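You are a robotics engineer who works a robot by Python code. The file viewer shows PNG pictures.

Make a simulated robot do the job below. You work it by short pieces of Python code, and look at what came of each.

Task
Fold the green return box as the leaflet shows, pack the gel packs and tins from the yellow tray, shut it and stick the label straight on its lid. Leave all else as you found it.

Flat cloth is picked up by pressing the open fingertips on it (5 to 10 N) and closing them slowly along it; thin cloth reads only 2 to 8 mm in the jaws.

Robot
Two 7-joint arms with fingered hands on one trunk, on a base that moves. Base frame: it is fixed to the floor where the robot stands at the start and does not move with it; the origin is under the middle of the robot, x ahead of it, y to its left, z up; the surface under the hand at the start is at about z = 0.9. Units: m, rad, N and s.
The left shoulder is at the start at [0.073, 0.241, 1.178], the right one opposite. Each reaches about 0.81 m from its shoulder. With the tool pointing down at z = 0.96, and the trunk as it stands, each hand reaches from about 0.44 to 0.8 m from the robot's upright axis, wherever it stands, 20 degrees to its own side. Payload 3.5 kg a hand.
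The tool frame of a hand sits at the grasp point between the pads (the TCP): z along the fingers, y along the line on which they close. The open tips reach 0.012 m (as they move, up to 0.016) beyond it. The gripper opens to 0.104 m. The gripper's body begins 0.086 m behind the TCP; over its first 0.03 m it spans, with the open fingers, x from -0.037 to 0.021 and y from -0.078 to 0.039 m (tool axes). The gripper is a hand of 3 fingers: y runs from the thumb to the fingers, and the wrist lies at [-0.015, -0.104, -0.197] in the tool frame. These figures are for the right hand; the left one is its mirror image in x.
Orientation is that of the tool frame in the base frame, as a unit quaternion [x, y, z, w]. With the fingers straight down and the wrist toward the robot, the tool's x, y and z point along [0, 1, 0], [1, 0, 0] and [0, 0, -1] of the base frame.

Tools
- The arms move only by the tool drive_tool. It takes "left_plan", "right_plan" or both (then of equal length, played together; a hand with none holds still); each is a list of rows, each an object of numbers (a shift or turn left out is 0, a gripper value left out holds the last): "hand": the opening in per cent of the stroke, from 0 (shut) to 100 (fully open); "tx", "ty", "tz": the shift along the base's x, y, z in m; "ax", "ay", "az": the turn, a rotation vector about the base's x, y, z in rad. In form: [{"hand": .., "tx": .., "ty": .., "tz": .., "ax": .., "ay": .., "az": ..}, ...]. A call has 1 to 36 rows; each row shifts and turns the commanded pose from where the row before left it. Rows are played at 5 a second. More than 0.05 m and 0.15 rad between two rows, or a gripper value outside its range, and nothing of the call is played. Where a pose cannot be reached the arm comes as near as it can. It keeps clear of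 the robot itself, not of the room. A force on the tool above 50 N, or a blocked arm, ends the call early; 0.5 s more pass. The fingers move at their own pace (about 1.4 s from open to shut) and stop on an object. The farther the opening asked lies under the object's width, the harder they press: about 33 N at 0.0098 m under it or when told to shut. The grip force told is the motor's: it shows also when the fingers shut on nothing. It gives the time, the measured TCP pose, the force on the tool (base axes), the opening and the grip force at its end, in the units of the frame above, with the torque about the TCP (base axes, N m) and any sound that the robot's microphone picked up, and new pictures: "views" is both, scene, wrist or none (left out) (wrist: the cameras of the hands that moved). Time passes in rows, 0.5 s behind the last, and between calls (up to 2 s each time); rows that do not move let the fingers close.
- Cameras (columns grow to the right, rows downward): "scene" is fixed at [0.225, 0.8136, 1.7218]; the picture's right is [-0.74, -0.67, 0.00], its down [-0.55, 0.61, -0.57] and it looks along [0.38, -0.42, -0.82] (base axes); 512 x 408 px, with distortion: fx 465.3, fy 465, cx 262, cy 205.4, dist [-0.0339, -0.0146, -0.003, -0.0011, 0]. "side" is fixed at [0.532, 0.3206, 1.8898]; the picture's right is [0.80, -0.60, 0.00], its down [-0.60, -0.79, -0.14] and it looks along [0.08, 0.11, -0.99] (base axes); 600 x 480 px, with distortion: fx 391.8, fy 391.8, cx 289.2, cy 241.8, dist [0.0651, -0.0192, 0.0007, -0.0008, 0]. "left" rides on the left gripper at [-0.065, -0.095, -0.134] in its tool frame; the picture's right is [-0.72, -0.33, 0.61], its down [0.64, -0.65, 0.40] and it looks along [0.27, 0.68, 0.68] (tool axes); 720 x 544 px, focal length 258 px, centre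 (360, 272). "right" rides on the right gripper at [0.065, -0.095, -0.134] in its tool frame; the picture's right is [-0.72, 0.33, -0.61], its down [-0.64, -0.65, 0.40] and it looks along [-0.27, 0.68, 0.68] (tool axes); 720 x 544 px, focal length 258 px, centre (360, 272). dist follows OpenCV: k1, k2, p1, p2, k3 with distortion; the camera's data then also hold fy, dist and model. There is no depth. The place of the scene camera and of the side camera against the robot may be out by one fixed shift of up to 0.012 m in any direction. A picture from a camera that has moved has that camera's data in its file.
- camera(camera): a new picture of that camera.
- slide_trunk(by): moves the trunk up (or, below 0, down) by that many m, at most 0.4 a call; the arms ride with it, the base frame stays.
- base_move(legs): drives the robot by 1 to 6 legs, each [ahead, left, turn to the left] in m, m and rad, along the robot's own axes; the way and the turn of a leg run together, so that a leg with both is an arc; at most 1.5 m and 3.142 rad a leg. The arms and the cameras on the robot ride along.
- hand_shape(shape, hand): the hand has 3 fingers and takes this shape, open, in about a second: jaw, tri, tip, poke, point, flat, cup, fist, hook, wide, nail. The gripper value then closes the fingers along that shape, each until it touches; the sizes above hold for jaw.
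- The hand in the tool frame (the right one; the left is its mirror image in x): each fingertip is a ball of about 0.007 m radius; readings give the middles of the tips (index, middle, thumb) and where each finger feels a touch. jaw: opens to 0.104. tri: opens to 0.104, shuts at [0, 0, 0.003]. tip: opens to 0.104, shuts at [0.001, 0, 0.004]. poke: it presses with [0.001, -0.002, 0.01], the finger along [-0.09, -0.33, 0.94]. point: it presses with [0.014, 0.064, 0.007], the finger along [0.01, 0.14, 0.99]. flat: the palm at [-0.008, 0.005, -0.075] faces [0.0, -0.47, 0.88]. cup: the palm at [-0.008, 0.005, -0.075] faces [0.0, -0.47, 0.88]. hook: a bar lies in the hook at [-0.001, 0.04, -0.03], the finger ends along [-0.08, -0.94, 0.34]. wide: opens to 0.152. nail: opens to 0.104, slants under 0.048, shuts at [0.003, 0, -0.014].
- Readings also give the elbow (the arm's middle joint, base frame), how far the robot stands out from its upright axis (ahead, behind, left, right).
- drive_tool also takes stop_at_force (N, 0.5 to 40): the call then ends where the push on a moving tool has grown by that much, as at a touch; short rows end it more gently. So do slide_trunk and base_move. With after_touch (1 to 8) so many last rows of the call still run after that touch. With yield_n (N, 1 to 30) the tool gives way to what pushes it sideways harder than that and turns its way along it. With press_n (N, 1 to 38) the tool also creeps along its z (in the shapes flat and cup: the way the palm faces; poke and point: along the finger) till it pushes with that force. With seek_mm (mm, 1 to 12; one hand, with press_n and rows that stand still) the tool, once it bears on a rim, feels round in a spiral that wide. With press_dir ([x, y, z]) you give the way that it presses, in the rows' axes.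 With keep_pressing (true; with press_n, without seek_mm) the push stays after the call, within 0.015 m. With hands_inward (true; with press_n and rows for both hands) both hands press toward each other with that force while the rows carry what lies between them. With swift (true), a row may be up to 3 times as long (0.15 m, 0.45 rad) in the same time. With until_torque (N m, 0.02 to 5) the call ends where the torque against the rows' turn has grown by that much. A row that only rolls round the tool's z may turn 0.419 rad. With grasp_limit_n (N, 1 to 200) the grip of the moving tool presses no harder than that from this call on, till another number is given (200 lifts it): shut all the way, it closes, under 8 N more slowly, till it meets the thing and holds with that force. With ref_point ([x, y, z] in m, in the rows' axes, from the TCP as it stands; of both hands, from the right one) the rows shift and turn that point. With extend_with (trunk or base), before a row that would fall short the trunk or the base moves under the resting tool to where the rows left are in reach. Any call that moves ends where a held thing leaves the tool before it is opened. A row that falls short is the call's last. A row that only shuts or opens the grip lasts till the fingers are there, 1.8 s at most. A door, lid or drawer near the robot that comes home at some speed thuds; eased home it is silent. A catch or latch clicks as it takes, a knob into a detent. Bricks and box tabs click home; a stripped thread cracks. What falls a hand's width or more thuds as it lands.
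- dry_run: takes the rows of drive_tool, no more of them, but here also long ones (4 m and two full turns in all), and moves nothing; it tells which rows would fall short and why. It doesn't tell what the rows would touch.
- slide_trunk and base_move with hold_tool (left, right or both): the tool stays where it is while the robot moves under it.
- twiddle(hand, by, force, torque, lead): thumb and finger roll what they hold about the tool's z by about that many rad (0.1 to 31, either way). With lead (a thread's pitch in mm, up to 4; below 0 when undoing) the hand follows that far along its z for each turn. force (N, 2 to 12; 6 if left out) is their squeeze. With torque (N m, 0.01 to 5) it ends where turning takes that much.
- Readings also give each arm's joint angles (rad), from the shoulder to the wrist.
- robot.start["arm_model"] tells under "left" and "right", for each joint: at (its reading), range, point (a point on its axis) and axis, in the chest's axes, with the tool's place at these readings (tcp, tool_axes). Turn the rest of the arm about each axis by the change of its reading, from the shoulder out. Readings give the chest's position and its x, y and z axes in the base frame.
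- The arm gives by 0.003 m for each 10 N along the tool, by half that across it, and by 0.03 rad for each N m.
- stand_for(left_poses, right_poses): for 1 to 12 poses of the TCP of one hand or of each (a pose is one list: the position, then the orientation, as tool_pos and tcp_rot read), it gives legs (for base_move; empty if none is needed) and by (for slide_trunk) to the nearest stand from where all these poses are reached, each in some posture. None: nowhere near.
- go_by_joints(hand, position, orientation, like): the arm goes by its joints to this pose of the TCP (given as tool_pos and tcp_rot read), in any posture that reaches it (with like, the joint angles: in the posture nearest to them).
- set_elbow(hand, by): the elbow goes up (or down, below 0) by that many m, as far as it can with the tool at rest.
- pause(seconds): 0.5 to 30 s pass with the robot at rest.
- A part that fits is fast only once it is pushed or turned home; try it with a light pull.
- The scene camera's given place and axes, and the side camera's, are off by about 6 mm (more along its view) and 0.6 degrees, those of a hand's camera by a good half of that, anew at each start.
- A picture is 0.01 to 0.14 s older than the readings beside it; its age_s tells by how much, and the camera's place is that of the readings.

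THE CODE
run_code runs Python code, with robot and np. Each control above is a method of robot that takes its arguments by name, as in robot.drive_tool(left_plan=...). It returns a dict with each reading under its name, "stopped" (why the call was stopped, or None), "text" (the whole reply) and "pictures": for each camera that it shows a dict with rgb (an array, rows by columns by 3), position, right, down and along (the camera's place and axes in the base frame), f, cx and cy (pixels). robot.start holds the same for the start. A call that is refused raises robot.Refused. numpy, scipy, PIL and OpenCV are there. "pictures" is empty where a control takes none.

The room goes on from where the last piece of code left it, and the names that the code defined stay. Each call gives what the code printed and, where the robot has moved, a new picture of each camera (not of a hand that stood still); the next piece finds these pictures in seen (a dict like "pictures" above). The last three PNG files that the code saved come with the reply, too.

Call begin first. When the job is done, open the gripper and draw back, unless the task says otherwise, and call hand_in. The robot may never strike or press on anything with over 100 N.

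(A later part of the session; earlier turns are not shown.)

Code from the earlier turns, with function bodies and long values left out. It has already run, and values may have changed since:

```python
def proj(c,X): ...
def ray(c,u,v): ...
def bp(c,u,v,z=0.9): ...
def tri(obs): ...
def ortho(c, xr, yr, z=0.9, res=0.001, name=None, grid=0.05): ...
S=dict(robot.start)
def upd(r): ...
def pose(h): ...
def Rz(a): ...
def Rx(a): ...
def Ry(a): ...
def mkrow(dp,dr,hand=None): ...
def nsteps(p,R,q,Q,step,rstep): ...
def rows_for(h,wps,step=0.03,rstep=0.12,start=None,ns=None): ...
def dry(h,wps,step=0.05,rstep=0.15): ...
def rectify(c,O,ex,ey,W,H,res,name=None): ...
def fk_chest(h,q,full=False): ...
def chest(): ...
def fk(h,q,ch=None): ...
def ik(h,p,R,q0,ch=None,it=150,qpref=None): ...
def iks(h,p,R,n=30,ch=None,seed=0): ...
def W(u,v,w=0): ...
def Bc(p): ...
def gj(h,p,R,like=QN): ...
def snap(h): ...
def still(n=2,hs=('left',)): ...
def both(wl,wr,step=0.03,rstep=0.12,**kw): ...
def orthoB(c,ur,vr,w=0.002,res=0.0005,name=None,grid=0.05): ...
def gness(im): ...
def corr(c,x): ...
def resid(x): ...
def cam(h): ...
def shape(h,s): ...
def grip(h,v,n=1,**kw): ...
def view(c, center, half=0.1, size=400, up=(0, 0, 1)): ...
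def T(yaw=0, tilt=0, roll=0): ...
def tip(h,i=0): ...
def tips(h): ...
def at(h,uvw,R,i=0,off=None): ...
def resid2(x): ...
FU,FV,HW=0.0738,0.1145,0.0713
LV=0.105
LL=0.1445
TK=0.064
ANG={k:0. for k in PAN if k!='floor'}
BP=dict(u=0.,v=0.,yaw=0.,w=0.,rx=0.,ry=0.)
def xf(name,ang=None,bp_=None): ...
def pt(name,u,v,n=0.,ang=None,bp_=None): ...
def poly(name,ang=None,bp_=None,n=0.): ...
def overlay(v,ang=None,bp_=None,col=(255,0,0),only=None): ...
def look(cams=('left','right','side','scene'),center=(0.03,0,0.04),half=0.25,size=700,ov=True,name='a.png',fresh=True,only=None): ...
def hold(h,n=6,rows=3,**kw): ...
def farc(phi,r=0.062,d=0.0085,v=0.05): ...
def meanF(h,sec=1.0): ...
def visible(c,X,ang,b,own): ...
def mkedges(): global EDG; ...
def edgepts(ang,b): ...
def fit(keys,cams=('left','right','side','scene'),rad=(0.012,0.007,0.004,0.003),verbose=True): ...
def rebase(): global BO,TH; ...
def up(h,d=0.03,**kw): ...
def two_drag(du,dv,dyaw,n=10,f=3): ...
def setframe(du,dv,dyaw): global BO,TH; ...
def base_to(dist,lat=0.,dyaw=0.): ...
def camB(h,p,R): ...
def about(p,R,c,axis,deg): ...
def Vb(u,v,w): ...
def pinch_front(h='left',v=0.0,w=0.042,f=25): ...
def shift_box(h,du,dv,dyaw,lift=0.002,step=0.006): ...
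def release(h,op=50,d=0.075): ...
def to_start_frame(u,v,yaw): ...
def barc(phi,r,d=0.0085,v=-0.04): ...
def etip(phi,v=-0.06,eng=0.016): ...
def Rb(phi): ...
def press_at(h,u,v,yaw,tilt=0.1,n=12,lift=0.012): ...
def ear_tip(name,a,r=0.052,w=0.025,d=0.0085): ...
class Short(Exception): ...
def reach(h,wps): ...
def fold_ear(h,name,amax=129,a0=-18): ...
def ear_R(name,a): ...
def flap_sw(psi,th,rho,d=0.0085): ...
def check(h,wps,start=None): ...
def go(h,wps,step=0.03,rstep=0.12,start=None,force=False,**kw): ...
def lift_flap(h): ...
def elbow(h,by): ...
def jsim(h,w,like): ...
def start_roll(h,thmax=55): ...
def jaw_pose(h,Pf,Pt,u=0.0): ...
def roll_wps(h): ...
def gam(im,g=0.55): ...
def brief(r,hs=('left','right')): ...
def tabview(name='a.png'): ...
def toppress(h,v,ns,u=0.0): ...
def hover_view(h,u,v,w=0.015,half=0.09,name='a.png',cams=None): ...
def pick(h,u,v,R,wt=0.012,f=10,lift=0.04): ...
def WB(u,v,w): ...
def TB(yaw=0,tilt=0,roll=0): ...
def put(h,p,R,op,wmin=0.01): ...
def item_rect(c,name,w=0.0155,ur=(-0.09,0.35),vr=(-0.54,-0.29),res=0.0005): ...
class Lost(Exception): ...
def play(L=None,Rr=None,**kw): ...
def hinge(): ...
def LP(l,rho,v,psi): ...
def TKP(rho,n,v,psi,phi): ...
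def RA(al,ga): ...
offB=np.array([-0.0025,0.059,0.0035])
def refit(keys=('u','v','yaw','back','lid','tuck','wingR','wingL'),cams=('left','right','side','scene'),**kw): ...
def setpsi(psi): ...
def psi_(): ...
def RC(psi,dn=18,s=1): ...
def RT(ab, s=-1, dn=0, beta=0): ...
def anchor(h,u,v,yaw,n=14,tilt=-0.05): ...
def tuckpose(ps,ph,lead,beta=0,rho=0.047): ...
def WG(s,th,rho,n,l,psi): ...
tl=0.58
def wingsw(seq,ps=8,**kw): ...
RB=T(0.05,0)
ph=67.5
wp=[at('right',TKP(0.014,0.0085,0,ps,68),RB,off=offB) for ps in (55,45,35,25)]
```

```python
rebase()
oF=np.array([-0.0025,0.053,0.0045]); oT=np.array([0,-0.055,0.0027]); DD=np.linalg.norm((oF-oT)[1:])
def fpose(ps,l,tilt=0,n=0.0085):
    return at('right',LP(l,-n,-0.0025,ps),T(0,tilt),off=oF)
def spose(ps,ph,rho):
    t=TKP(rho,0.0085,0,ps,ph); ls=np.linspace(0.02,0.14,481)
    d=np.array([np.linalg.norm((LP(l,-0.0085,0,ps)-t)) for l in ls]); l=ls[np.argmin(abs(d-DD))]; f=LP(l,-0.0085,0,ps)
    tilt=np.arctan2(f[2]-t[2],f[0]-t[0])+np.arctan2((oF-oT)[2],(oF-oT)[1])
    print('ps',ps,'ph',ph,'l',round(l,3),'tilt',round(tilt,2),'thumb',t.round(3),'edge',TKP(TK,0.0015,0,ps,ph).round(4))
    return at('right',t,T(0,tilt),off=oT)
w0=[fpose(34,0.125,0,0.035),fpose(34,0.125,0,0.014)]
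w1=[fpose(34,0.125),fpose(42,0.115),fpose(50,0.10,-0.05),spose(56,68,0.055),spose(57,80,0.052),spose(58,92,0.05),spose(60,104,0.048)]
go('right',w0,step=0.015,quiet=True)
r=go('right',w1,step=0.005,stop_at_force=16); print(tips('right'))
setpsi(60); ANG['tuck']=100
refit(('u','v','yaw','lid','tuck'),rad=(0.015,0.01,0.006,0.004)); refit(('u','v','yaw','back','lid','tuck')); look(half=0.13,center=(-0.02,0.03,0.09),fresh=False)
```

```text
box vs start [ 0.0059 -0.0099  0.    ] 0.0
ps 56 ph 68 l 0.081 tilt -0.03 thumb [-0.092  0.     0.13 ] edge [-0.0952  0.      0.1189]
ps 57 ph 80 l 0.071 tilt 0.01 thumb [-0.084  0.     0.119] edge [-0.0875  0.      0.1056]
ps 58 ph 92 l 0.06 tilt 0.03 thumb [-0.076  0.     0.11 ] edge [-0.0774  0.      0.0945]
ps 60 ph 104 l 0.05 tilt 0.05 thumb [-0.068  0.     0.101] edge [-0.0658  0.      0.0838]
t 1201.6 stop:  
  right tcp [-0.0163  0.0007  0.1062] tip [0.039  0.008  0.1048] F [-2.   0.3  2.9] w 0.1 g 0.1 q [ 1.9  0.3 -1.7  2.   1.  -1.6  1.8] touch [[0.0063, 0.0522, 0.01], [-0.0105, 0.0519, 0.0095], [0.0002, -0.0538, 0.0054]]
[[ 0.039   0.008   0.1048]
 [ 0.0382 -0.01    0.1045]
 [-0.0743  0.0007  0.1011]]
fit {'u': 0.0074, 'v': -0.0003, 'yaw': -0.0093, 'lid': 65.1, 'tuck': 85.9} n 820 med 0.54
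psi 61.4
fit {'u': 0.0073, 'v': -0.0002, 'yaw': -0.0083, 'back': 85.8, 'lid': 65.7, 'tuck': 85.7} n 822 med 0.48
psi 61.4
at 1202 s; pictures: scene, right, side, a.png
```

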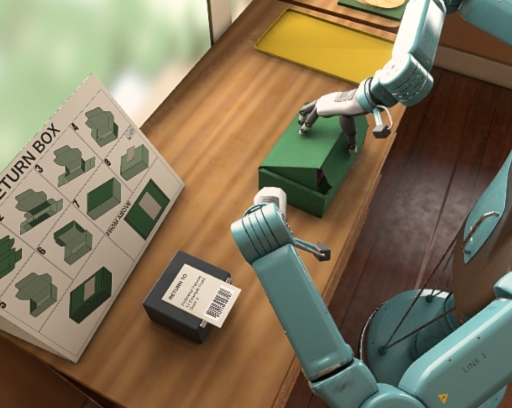

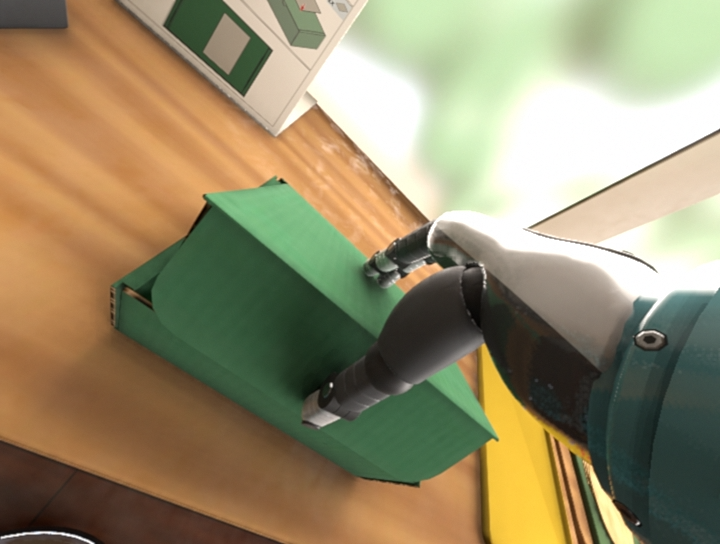

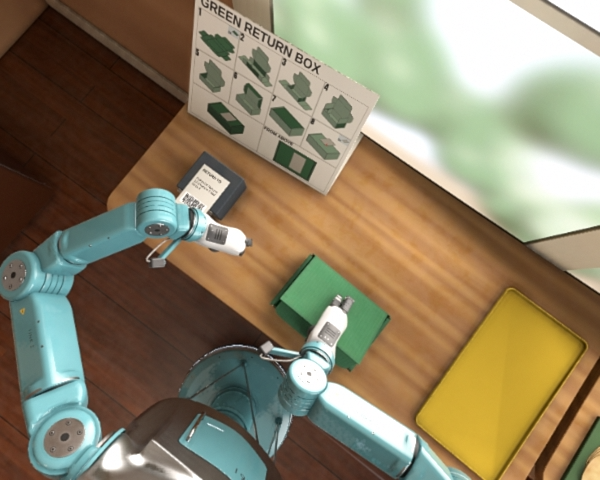

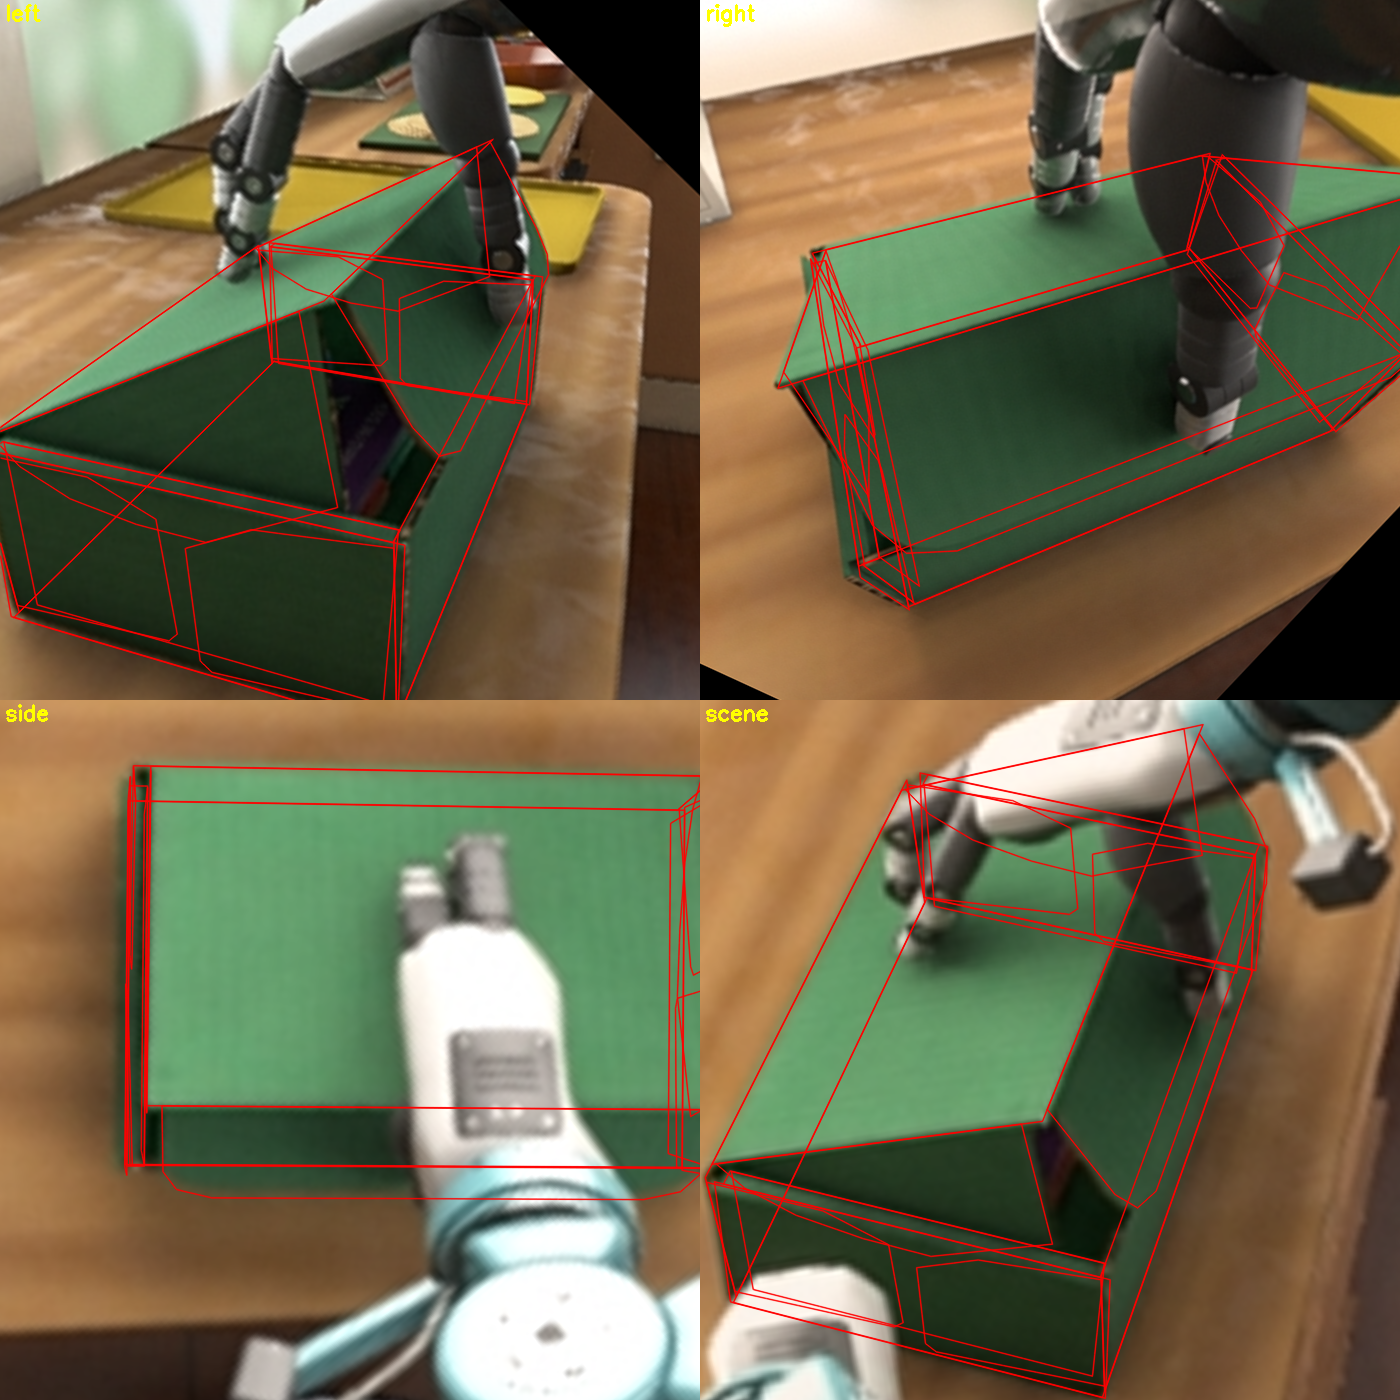

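```python
rebase()
def spose2(ps,ph,rho,op):
    global oF,oT,DD
    hd=0.0075+0.000515*op
    oF=np.array([-0.0025,hd,0.004]); oT=np.array([0,-hd-0.003,0.003]); DD=np.linalg.norm((oF-oT)[1:])
    return spose(ps,ph,rho)
for ph,op in ((91,82),(97,72),(104,62)):
    w=spose2(58.5,ph,0.049,op)
    go('right',[w],step=0.003,quiet=True)
    r=grip('right',op,2); brief(r,['right']); print(tips('right'))
setpsi(59); ANG['tuck']=101
refit(('u','v','yaw','lid','tuck'),rad=(0.015,0.01,0.006,0.004)); refit(('u','v','yaw','back','lid','tuck')); look(half=0.13,center=(-0.02,0.03,0.09),fresh=False)
print(TKP(TK,0.0015,0,psi_(),ANG['tuck']))
```

```text
box vs start [ 0.0132 -0.0101  0.    ] -0.008
ps 58.5 ph 91 l 0.068 tilt 0.06 thumb [-0.076  0.     0.11 ] edge [-0.0779  0.      0.0937]
t 1204.2 stop:  
  right tcp [-0.0227 -0.0015  0.116 ] tip [0.027  0.0043 0.1141] F [-1.1  0.4  2.3] w 0.0939 g 5.0 q [ 1.9  0.3 -1.7  2.   1.  -1.6  1.8] touch [[0.0057, 0.0466, 0.0097], -, [0.0007, -0.048, 0.0083]]
[[ 0.027   0.0043  0.1141]
 [ 0.0266 -0.0125  0.1156]
 [-0.0752 -0.0022  0.1092]]
ps 58.5 ph 97 l 0.076 tilt 0.14 thumb [-0.072  0.     0.107] edge [-0.072   0.      0.0905]
t 1205.2 stop: stopped in row 2 (right hand): the held thing left the tool; the commanded pose is now the measured one 
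  right tcp [-0.0254  0.0007  0.1176] tip [0.0261 0.0063 0.1184] F [-1.9 -0.7  1.9] w 0.0934 g 5.0 q [ 1.9  0.3 -1.7  2.   1.  -1.6  1.8] touch [-, -, [0.0006, -0.0458, 0.0074]]
Traceback (most recent call last):
  File "code136", line 9, in <module>
    go('right',[w],step=0.003,quiet=True)
    ~~^^^^^^^^^^^^^^^^^^^^^^^^^^^^^^^^^^^
  File "code51", line 14, in go
    return play(L=rows,**kw) if h=='left' else play(Rr=rows,**kw)
                                               ~~~~^^^^^^^^^^^^^^
  File "code99", line 5, in play
    if r['stopped'] and 'left the tool' in r['stopped']: raise Lost()
                                                         ^^^^^^^^^^^^
Lost
at 1205 s; pictures: scene, right, side
```

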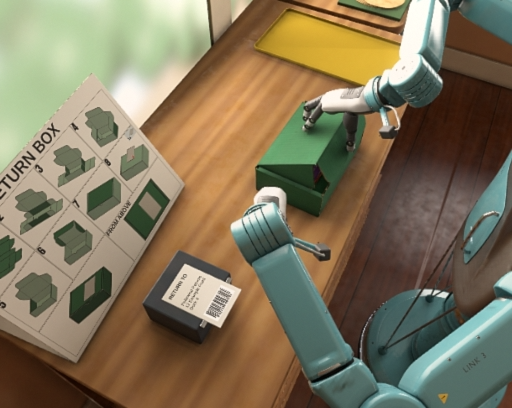

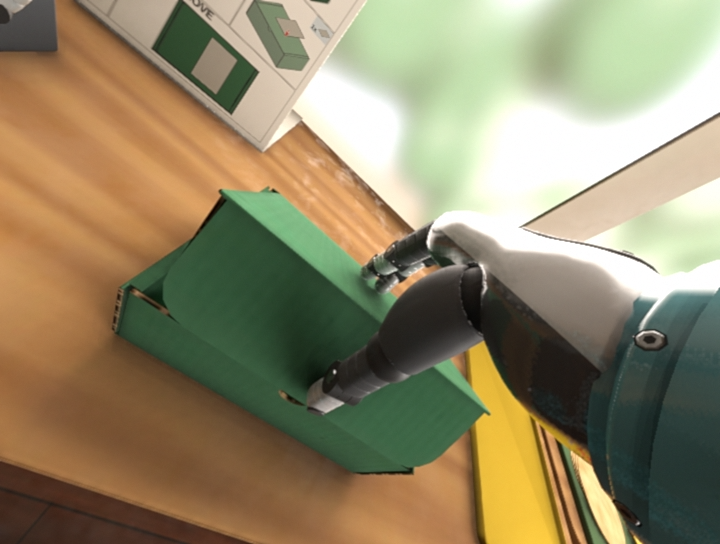

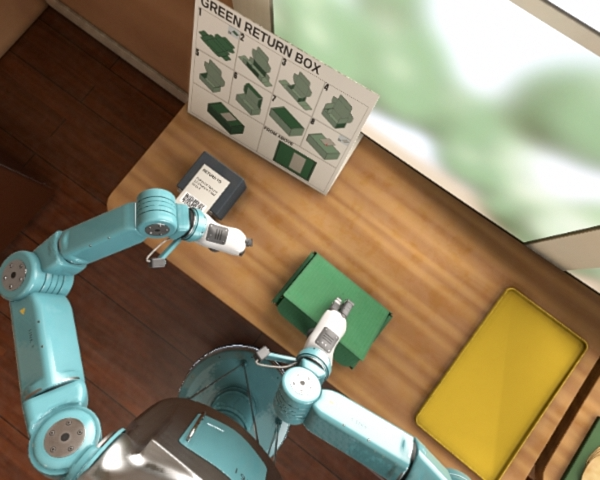

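```python
setpsi(59); ANG['tuck']=88; BP['u']=0.005
refit(('u','v','yaw','lid','tuck'),rad=(0.012,0.007,0.004)); refit(('u','v','yaw','back','lid','tuck')); rebase()
Rh=T(-1.1,-0.45); oI=np.array([-0.006,0.059,0.003])
ub=FU+0.0015+0.025*np.cos(np.radians(ANG['back']))+0.007
wp=[(W(0.02,0.21,0.15),T(-1.1,-0.2),100),at('left',(ub+0.015,0.05,0.13),Rh,off=oI)]
dn=[at('left',(ub+0.015,0.035,0.10),Rh,off=oI),at('left',(ub+0.012,0.035,0.025),Rh,off=oI)]
print(reach('left',wp+dn))
go('left',wp,quiet=True); still(2)
go('left',dn,step=0.012,stop_at_force=3); print(tips('left'))
go('left',[at('left',(ub+0.0005,0.035,0.025),Rh)],step=0.003); print(tips('left'))
refit(('u','v','yaw','back','lid','tuck')); look(half=0.16,center=(0.02,0.03,0.07),fresh=False)
```

```text
fit {'u': 0.0066, 'v': 0.0001, 'yaw': 0.0009, 'lid': 63.2, 'tuck': 84.6} n 845 med 0.51
psi 59.0
fit {'u': 0.0066, 'v': 0.0001, 'yaw': 0.0003, 'back': 85.7, 'lid': 63.4, 'tuck': 84.4} n 846 med 0.48
psi 59.1
box vs start [ 0.0198 -0.0101  0.    ] -0.008
[0.464 0.56  0.559 0.552]
t 1218.4 stop:  
  left tcp [0.0779 0.0834 0.0526] tip [0.0963 0.035  0.0246] F [-0.3 -0.   1. ] w 0.0962 g 0.0 q [ 1.6  0.1 -1.2  0.9  1.3 -1.5 -0.4]  
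[[0.0963 0.035  0.0246]
 [0.1107 0.0428 0.0238]
 [0.0531 0.1314 0.0762]]
t 1219.5 stop:  
  left tcp [0.0681 0.0824 0.054 ] tip [0.0878 0.0337 0.0256] F [1.9 0.1 0.5] w 0.0962 g 0.1 q [ 1.5  0.1 -1.2  0.9  1.3 -1.6 -0.4] touch [[-0.0137, 0.0419, -0.0402], -, -]
[[0.0878 0.0337 0.0256]
 [0.1009 0.0419 0.025 ]
 [0.0434 0.1303 0.0778]]
fit {'u': 0.0014, 'v': 0.0003, 'yaw': 0.0014, 'back': 87.2, 'lid': 60.9, 'tuck': 88.3} n 594 med 0.4
psi 58.1
at 1220 s; pictures: scene, left, side, a.png
```

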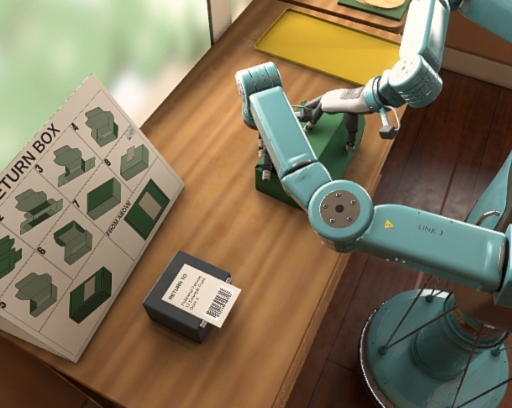

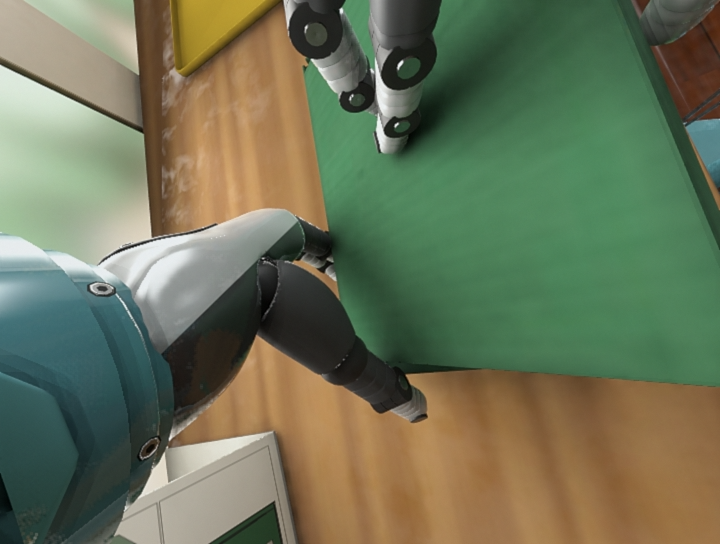

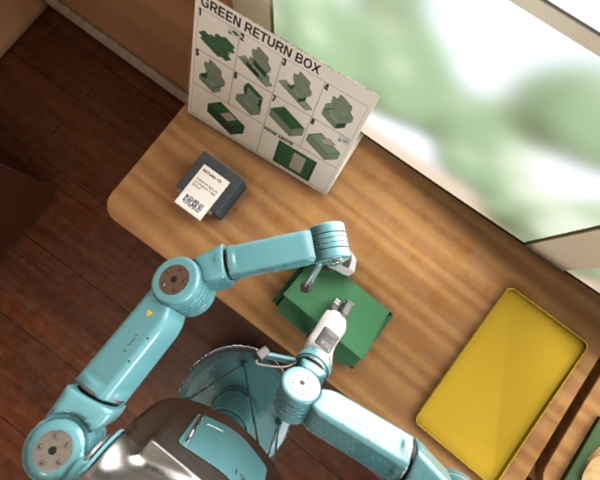

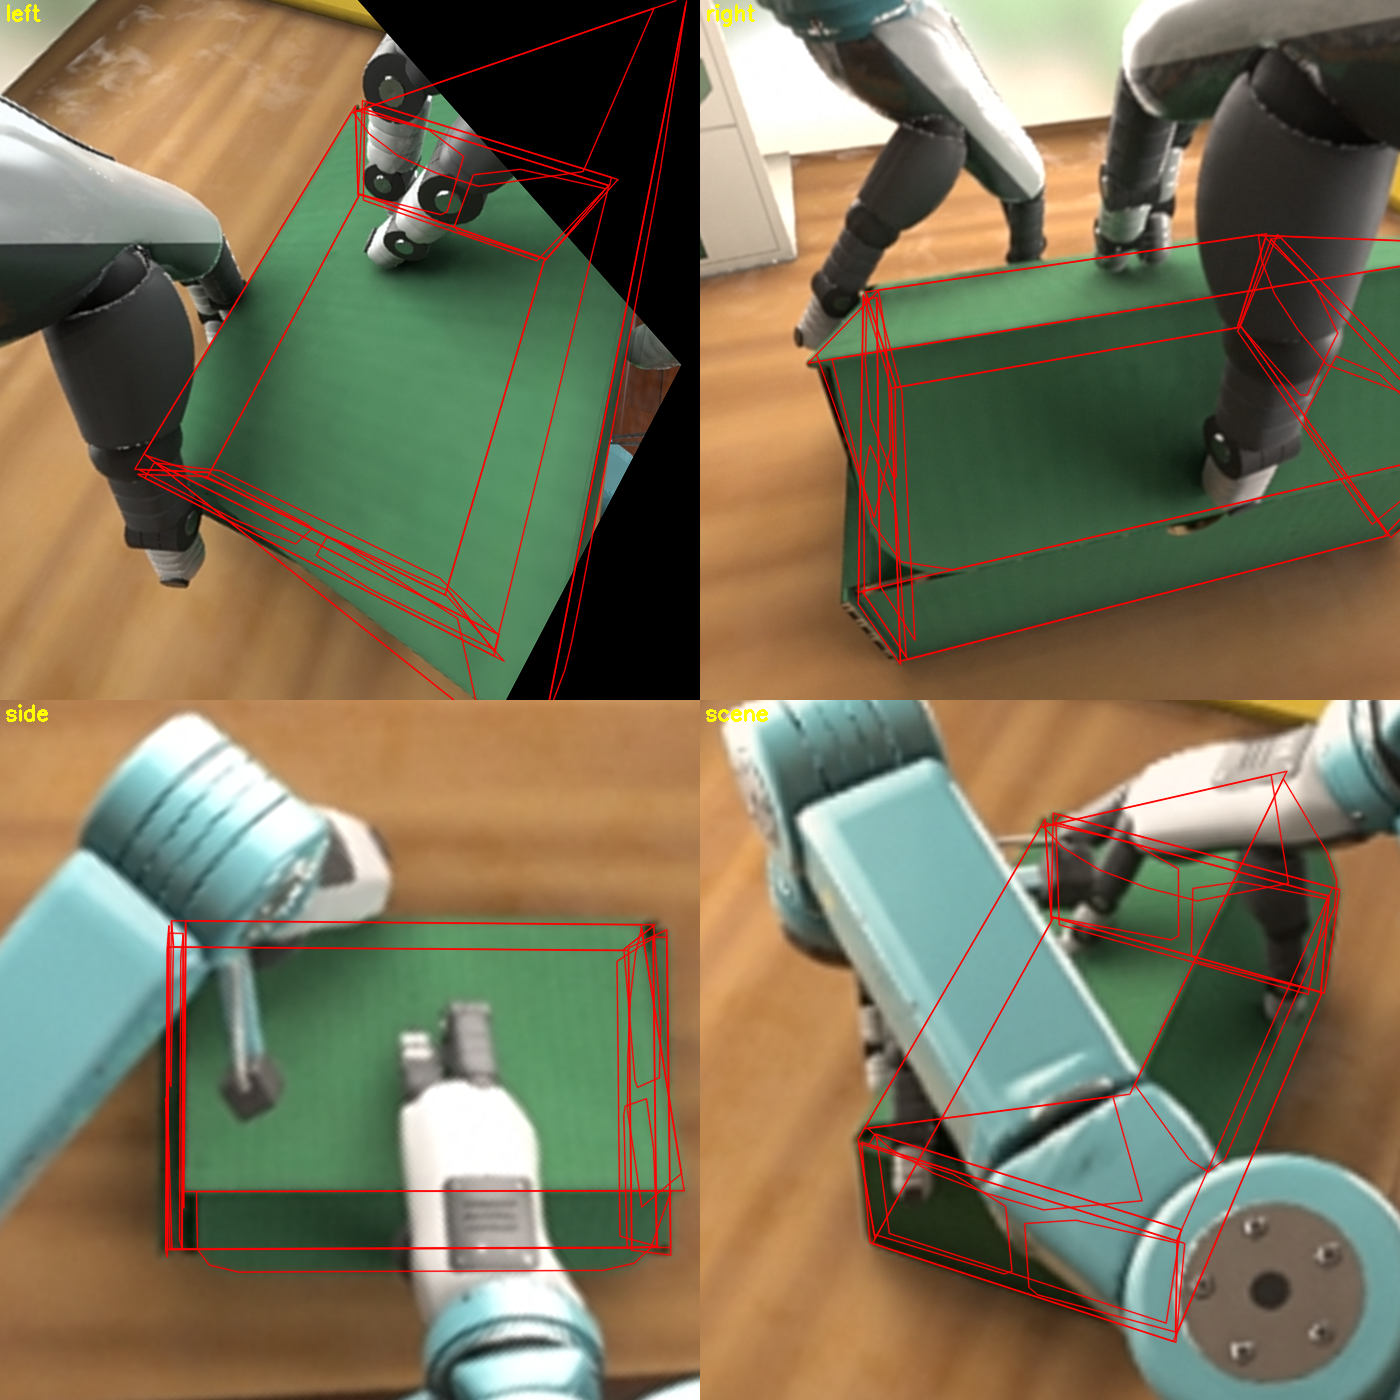

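```python
print(ANG, BP, FU,FV,HW,LV,LL,TK)
print(tips('right'), tips('left'))
```

```text
{'front': 92, 'back': np.float64(87.20754565715055), 'lid': np.float64(60.87416231746034), 'tuck': np.float64(88.27208585402487), 'efL': np.float64(87.96567620580986), 'ebL': np.float64(89.3070687821517), 'sideL': np.float64(91.54051468692096), 'spL': 90, 'inL': 90, 'wingL': np.float64(89.73135040228881), 'efR': np.float64(90.38953887540335), 'ebR': np.float64(86.33755864003847), 'sideR': np.float64(87.99610827061969), 'spR': 90, 'inR': 90, 'wingR': np.float64(93.31918826903839)} {'u': np.float64(0.0014441514902897889), 'v': np.float64(0.0002670604107063243), 'yaw': np.float64(0.0014216030265722438), 'w': 0, 'rx': 0, 'ry': 0} 0.0738 0.1145 0.0713 0.105 0.1445 0.064
[[ 0.0172  0.0065  0.1168]
 [ 0.0162 -0.0105  0.1189]
 [-0.0808  0.0002  0.1074]] [[0.0878 0.0337 0.0256]
 [0.1009 0.0419 0.025 ]
 [0.0434 0.1303 0.0778]]
at 1220 s; pictures: none, as the robot has not moved
```

```python
look(center=(-0.02,0,0.07),half=0.17)
print(pose('right')); print(brief if False else '')
for a in [(58.5,97,0.043),(59,106,0.043),(63,105,0.043),(66,105,0.043),(69,104,0.04)]:
    spose2(*a,84)
```

```text
(array([0.5657, 0.2288, 1.0173]), Rotation.from_matrix(array([[-0.234 ,  0.9659,  0.1111],
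                            [ 0.9722,  0.2315,  0.0345],
                            [ 0.0076,  0.1161, -0.9932]])))

ps 58.5 ph 97 l 0.057 tilt -0.02 thumb [-0.071  0.     0.113] edge [-0.0738  0.      0.0906]
ps 59 ph 106 l 0.05 tilt -0.01 thumb [-0.066  0.     0.108] edge [-0.0646  0.      0.0857]
ps 63 ph 105 l 0.051 tilt 0.06 thumb [-0.069  0.     0.098] edge [-0.0663  0.      0.076 ]
ps 66 ph 105 l 0.051 tilt 0.11 thumb [-0.07  0.    0.09] edge [-0.0662  0.      0.0685]
ps 69 ph 104 l 0.051 tilt 0.14 thumb [-0.071  0.     0.086] edge [-0.0669  0.      0.0612]
at 1222 s; pictures: a.png
```

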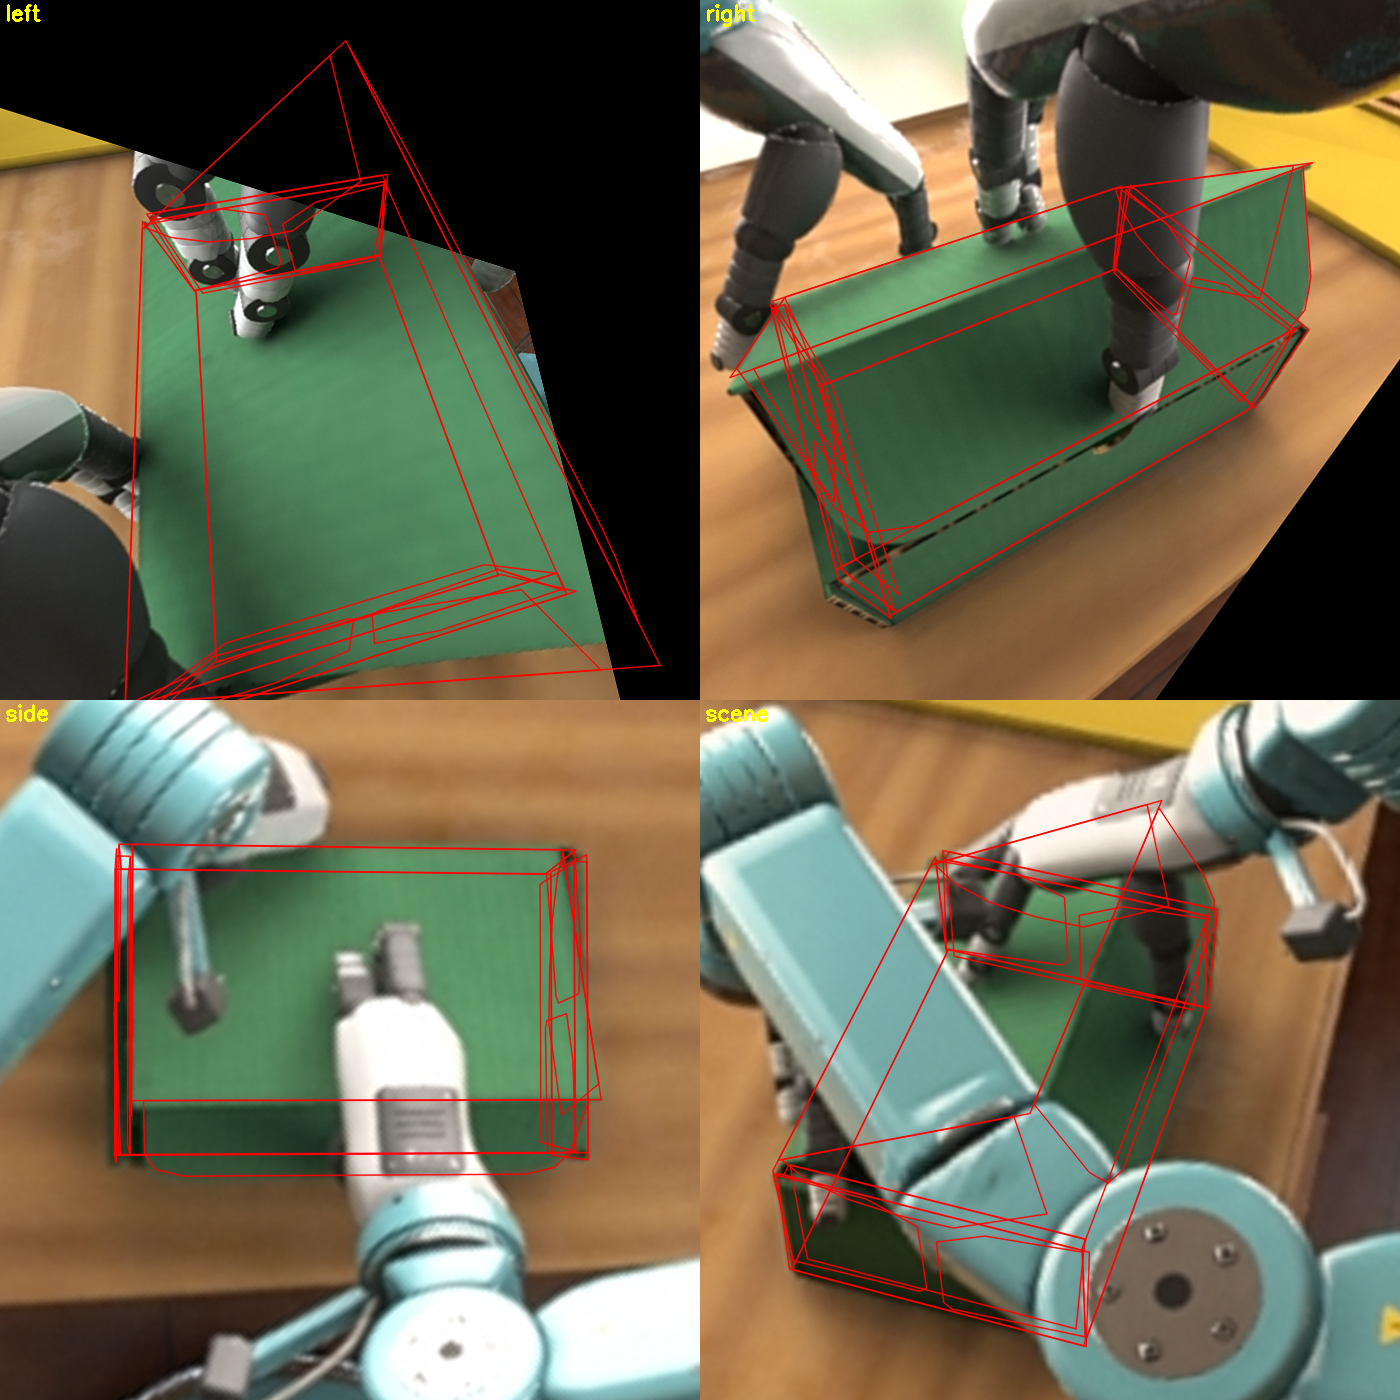

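```python
p,R=pose('right')
t=tips('right')
for x in t: print(R.inv().apply(W(*x)-p).round(4))
def spose3(ps,ph,rho):
    global oF,oT,DD
    p,R=pose('right'); t=[R.inv().apply(W(*x)-p) for x in tips('right')]
    oF=(t[0]+t[1])/2; oT=t[2].copy(); oT[0]=0; DD=np.linalg.norm((oF-oT)[1:])
    return spose(ps,ph,rho)
q=spose3(58.5,97,0.043)
try:
    r=go('right',[q],step=0.003,rstep=0.04)
except Lost: print('lost')
print(tips('right'),tips('left'))
refit(keys=('u','v','yaw','back','lid','tuck'),cams=('right','side','scene'))
look(center=(-0.02,0,0.07),half=0.17)
```

```text
[0.006  0.0485 0.0062]
[-0.011   0.0478  0.0039]
[-0.0008 -0.0499  0.0041]
ps 58.5 ph 97 l 0.065 tilt 0.02 thumb [-0.071  0.     0.113] edge [-0.0738  0.      0.0906]
t 1225.3 stop:  
  right tcp [-0.0223 -0.0022  0.1197] tip [0.0243 0.0039 0.1152] F [-2.9  0.2  4. ] w 0.0892 g 5.2 q [ 1.9  0.3 -1.7  1.9  1.1 -1.6  1.7] touch [[0.0059, 0.0441, 0.0103], [-0.0123, 0.0438, 0.0095], [-0.0002, -0.0454, 0.007]]
[[ 0.0243  0.0039  0.1152]
 [ 0.0238 -0.013   0.1176]
 [-0.0721 -0.003   0.1142]] [[0.0811 0.042  0.0284]
 [0.1004 0.0417 0.0249]
 [0.0429 0.1301 0.0777]]
fit {'u': 0.0001, 'v': 0.0008, 'yaw': 0.0209, 'back': 86.2, 'lid': 59.9, 'tuck': 89.2} n 566 med 0.46
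psi 56.1
at 1227 s; pictures: scene, right, side, a.png
```

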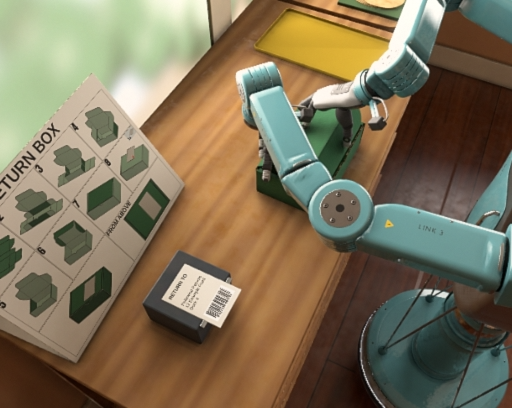

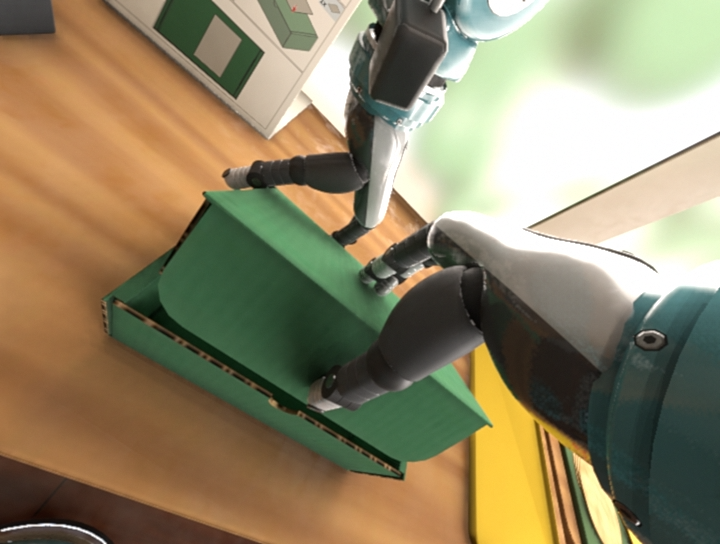

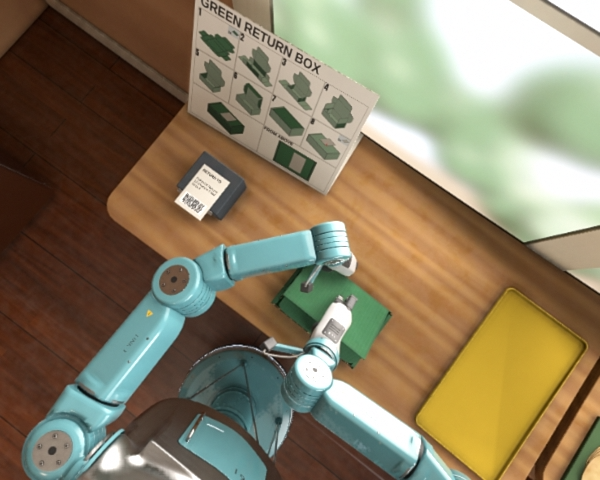

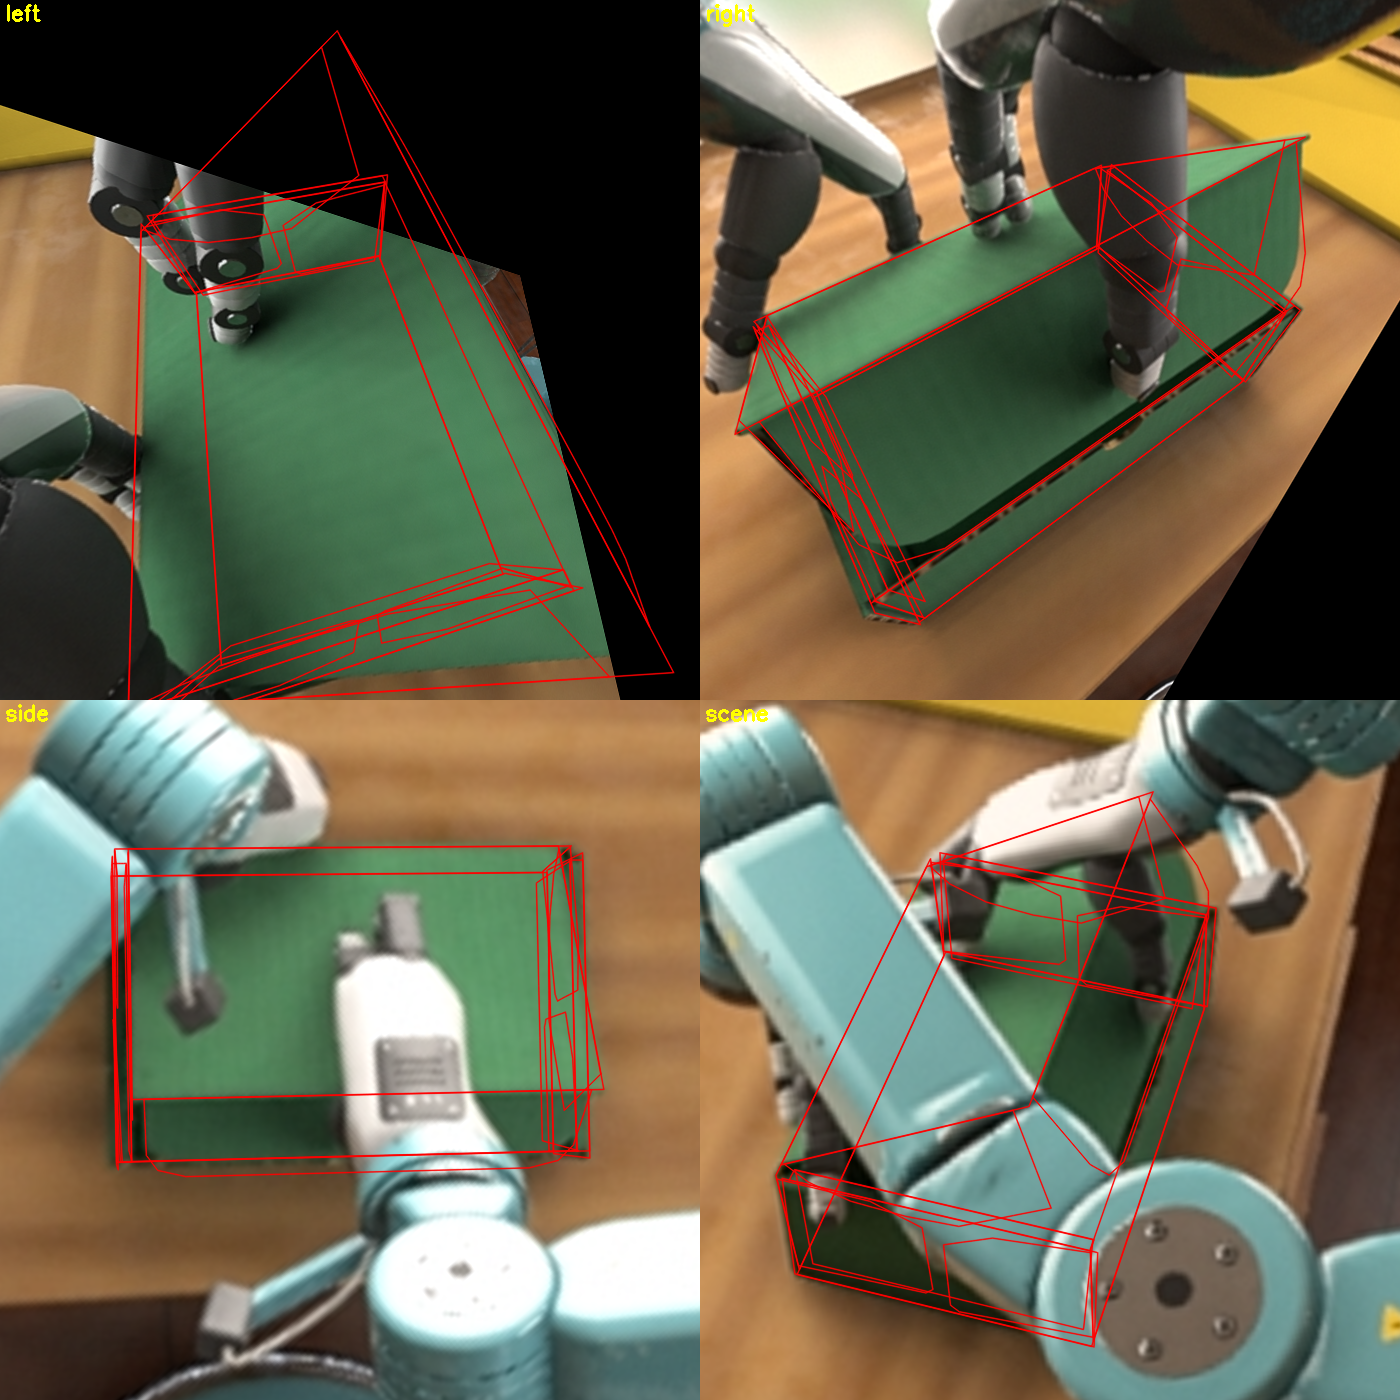

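```python
ANG['tuck']=97
fit(['u','v','yaw','back','lid','tuck'],cams=('right','side','scene'),rad=(0.005,0.004,0.003))
print(psi_(), TKP(TK,0.0015,0,psi_(),ANG['tuck']))
q=spose3(59,105,0.043)
try:
    r=go('right',[q],step=0.003,rstep=0.04)
except Lost: print('lost')
print(tips('right'),tips('left'))
ANG['tuck']=104
refit(keys=('u','v','yaw','back','lid','tuck'),cams=('right','side','scene'),rad=(0.006,0.004,0.003))
print(psi_(), TKP(TK,0.0015,0,psi_(),ANG['tuck']))
look(center=(-0.02,0,0.07),half=0.17)
```

```text
fit {'u': 0.0, 'v': 0.0006, 'yaw': 0.0188, 'back': 86.4, 'lid': 59.6, 'tuck': 94.5} n 607 med 0.44
56.03114279448653 [-0.0744  0.      0.0984]
ps 59 ph 105 l 0.061 tilt 0.04 thumb [-0.066  0.     0.108] edge [-0.0647  0.      0.086 ]
t 1230.4 stop:  
  right tcp [-0.0166  0.0003  0.1137] tip [0.0311 0.0062 0.1093] F [-2.6 -0.3  4.3] w 0.0885 g 4.7 q [ 1.9  0.3 -1.7  1.9  1.  -1.5  1.7] touch [[0.0059, 0.0447, 0.011], [-0.0139, 0.0444, 0.0112], [-0.001, -0.0437, 0.005]]
[[ 0.0311  0.0062  0.1093]
 [ 0.0295 -0.0103  0.1118]
 [-0.0662 -0.0008  0.1089]] [[0.0823 0.0377 0.0276]
 [0.0991 0.04   0.0252]
 [0.0424 0.1289 0.0781]]
fit {'u': 0.0002, 'v': 0.0012, 'yaw': 0.0194, 'back': 86.6, 'lid': 60.7, 'tuck': 102.6} n 657 med 0.41
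psi 57.3
57.279624957710666 [-0.067   0.      0.0912]
at 1232 s; pictures: scene, right, side, a.png
```

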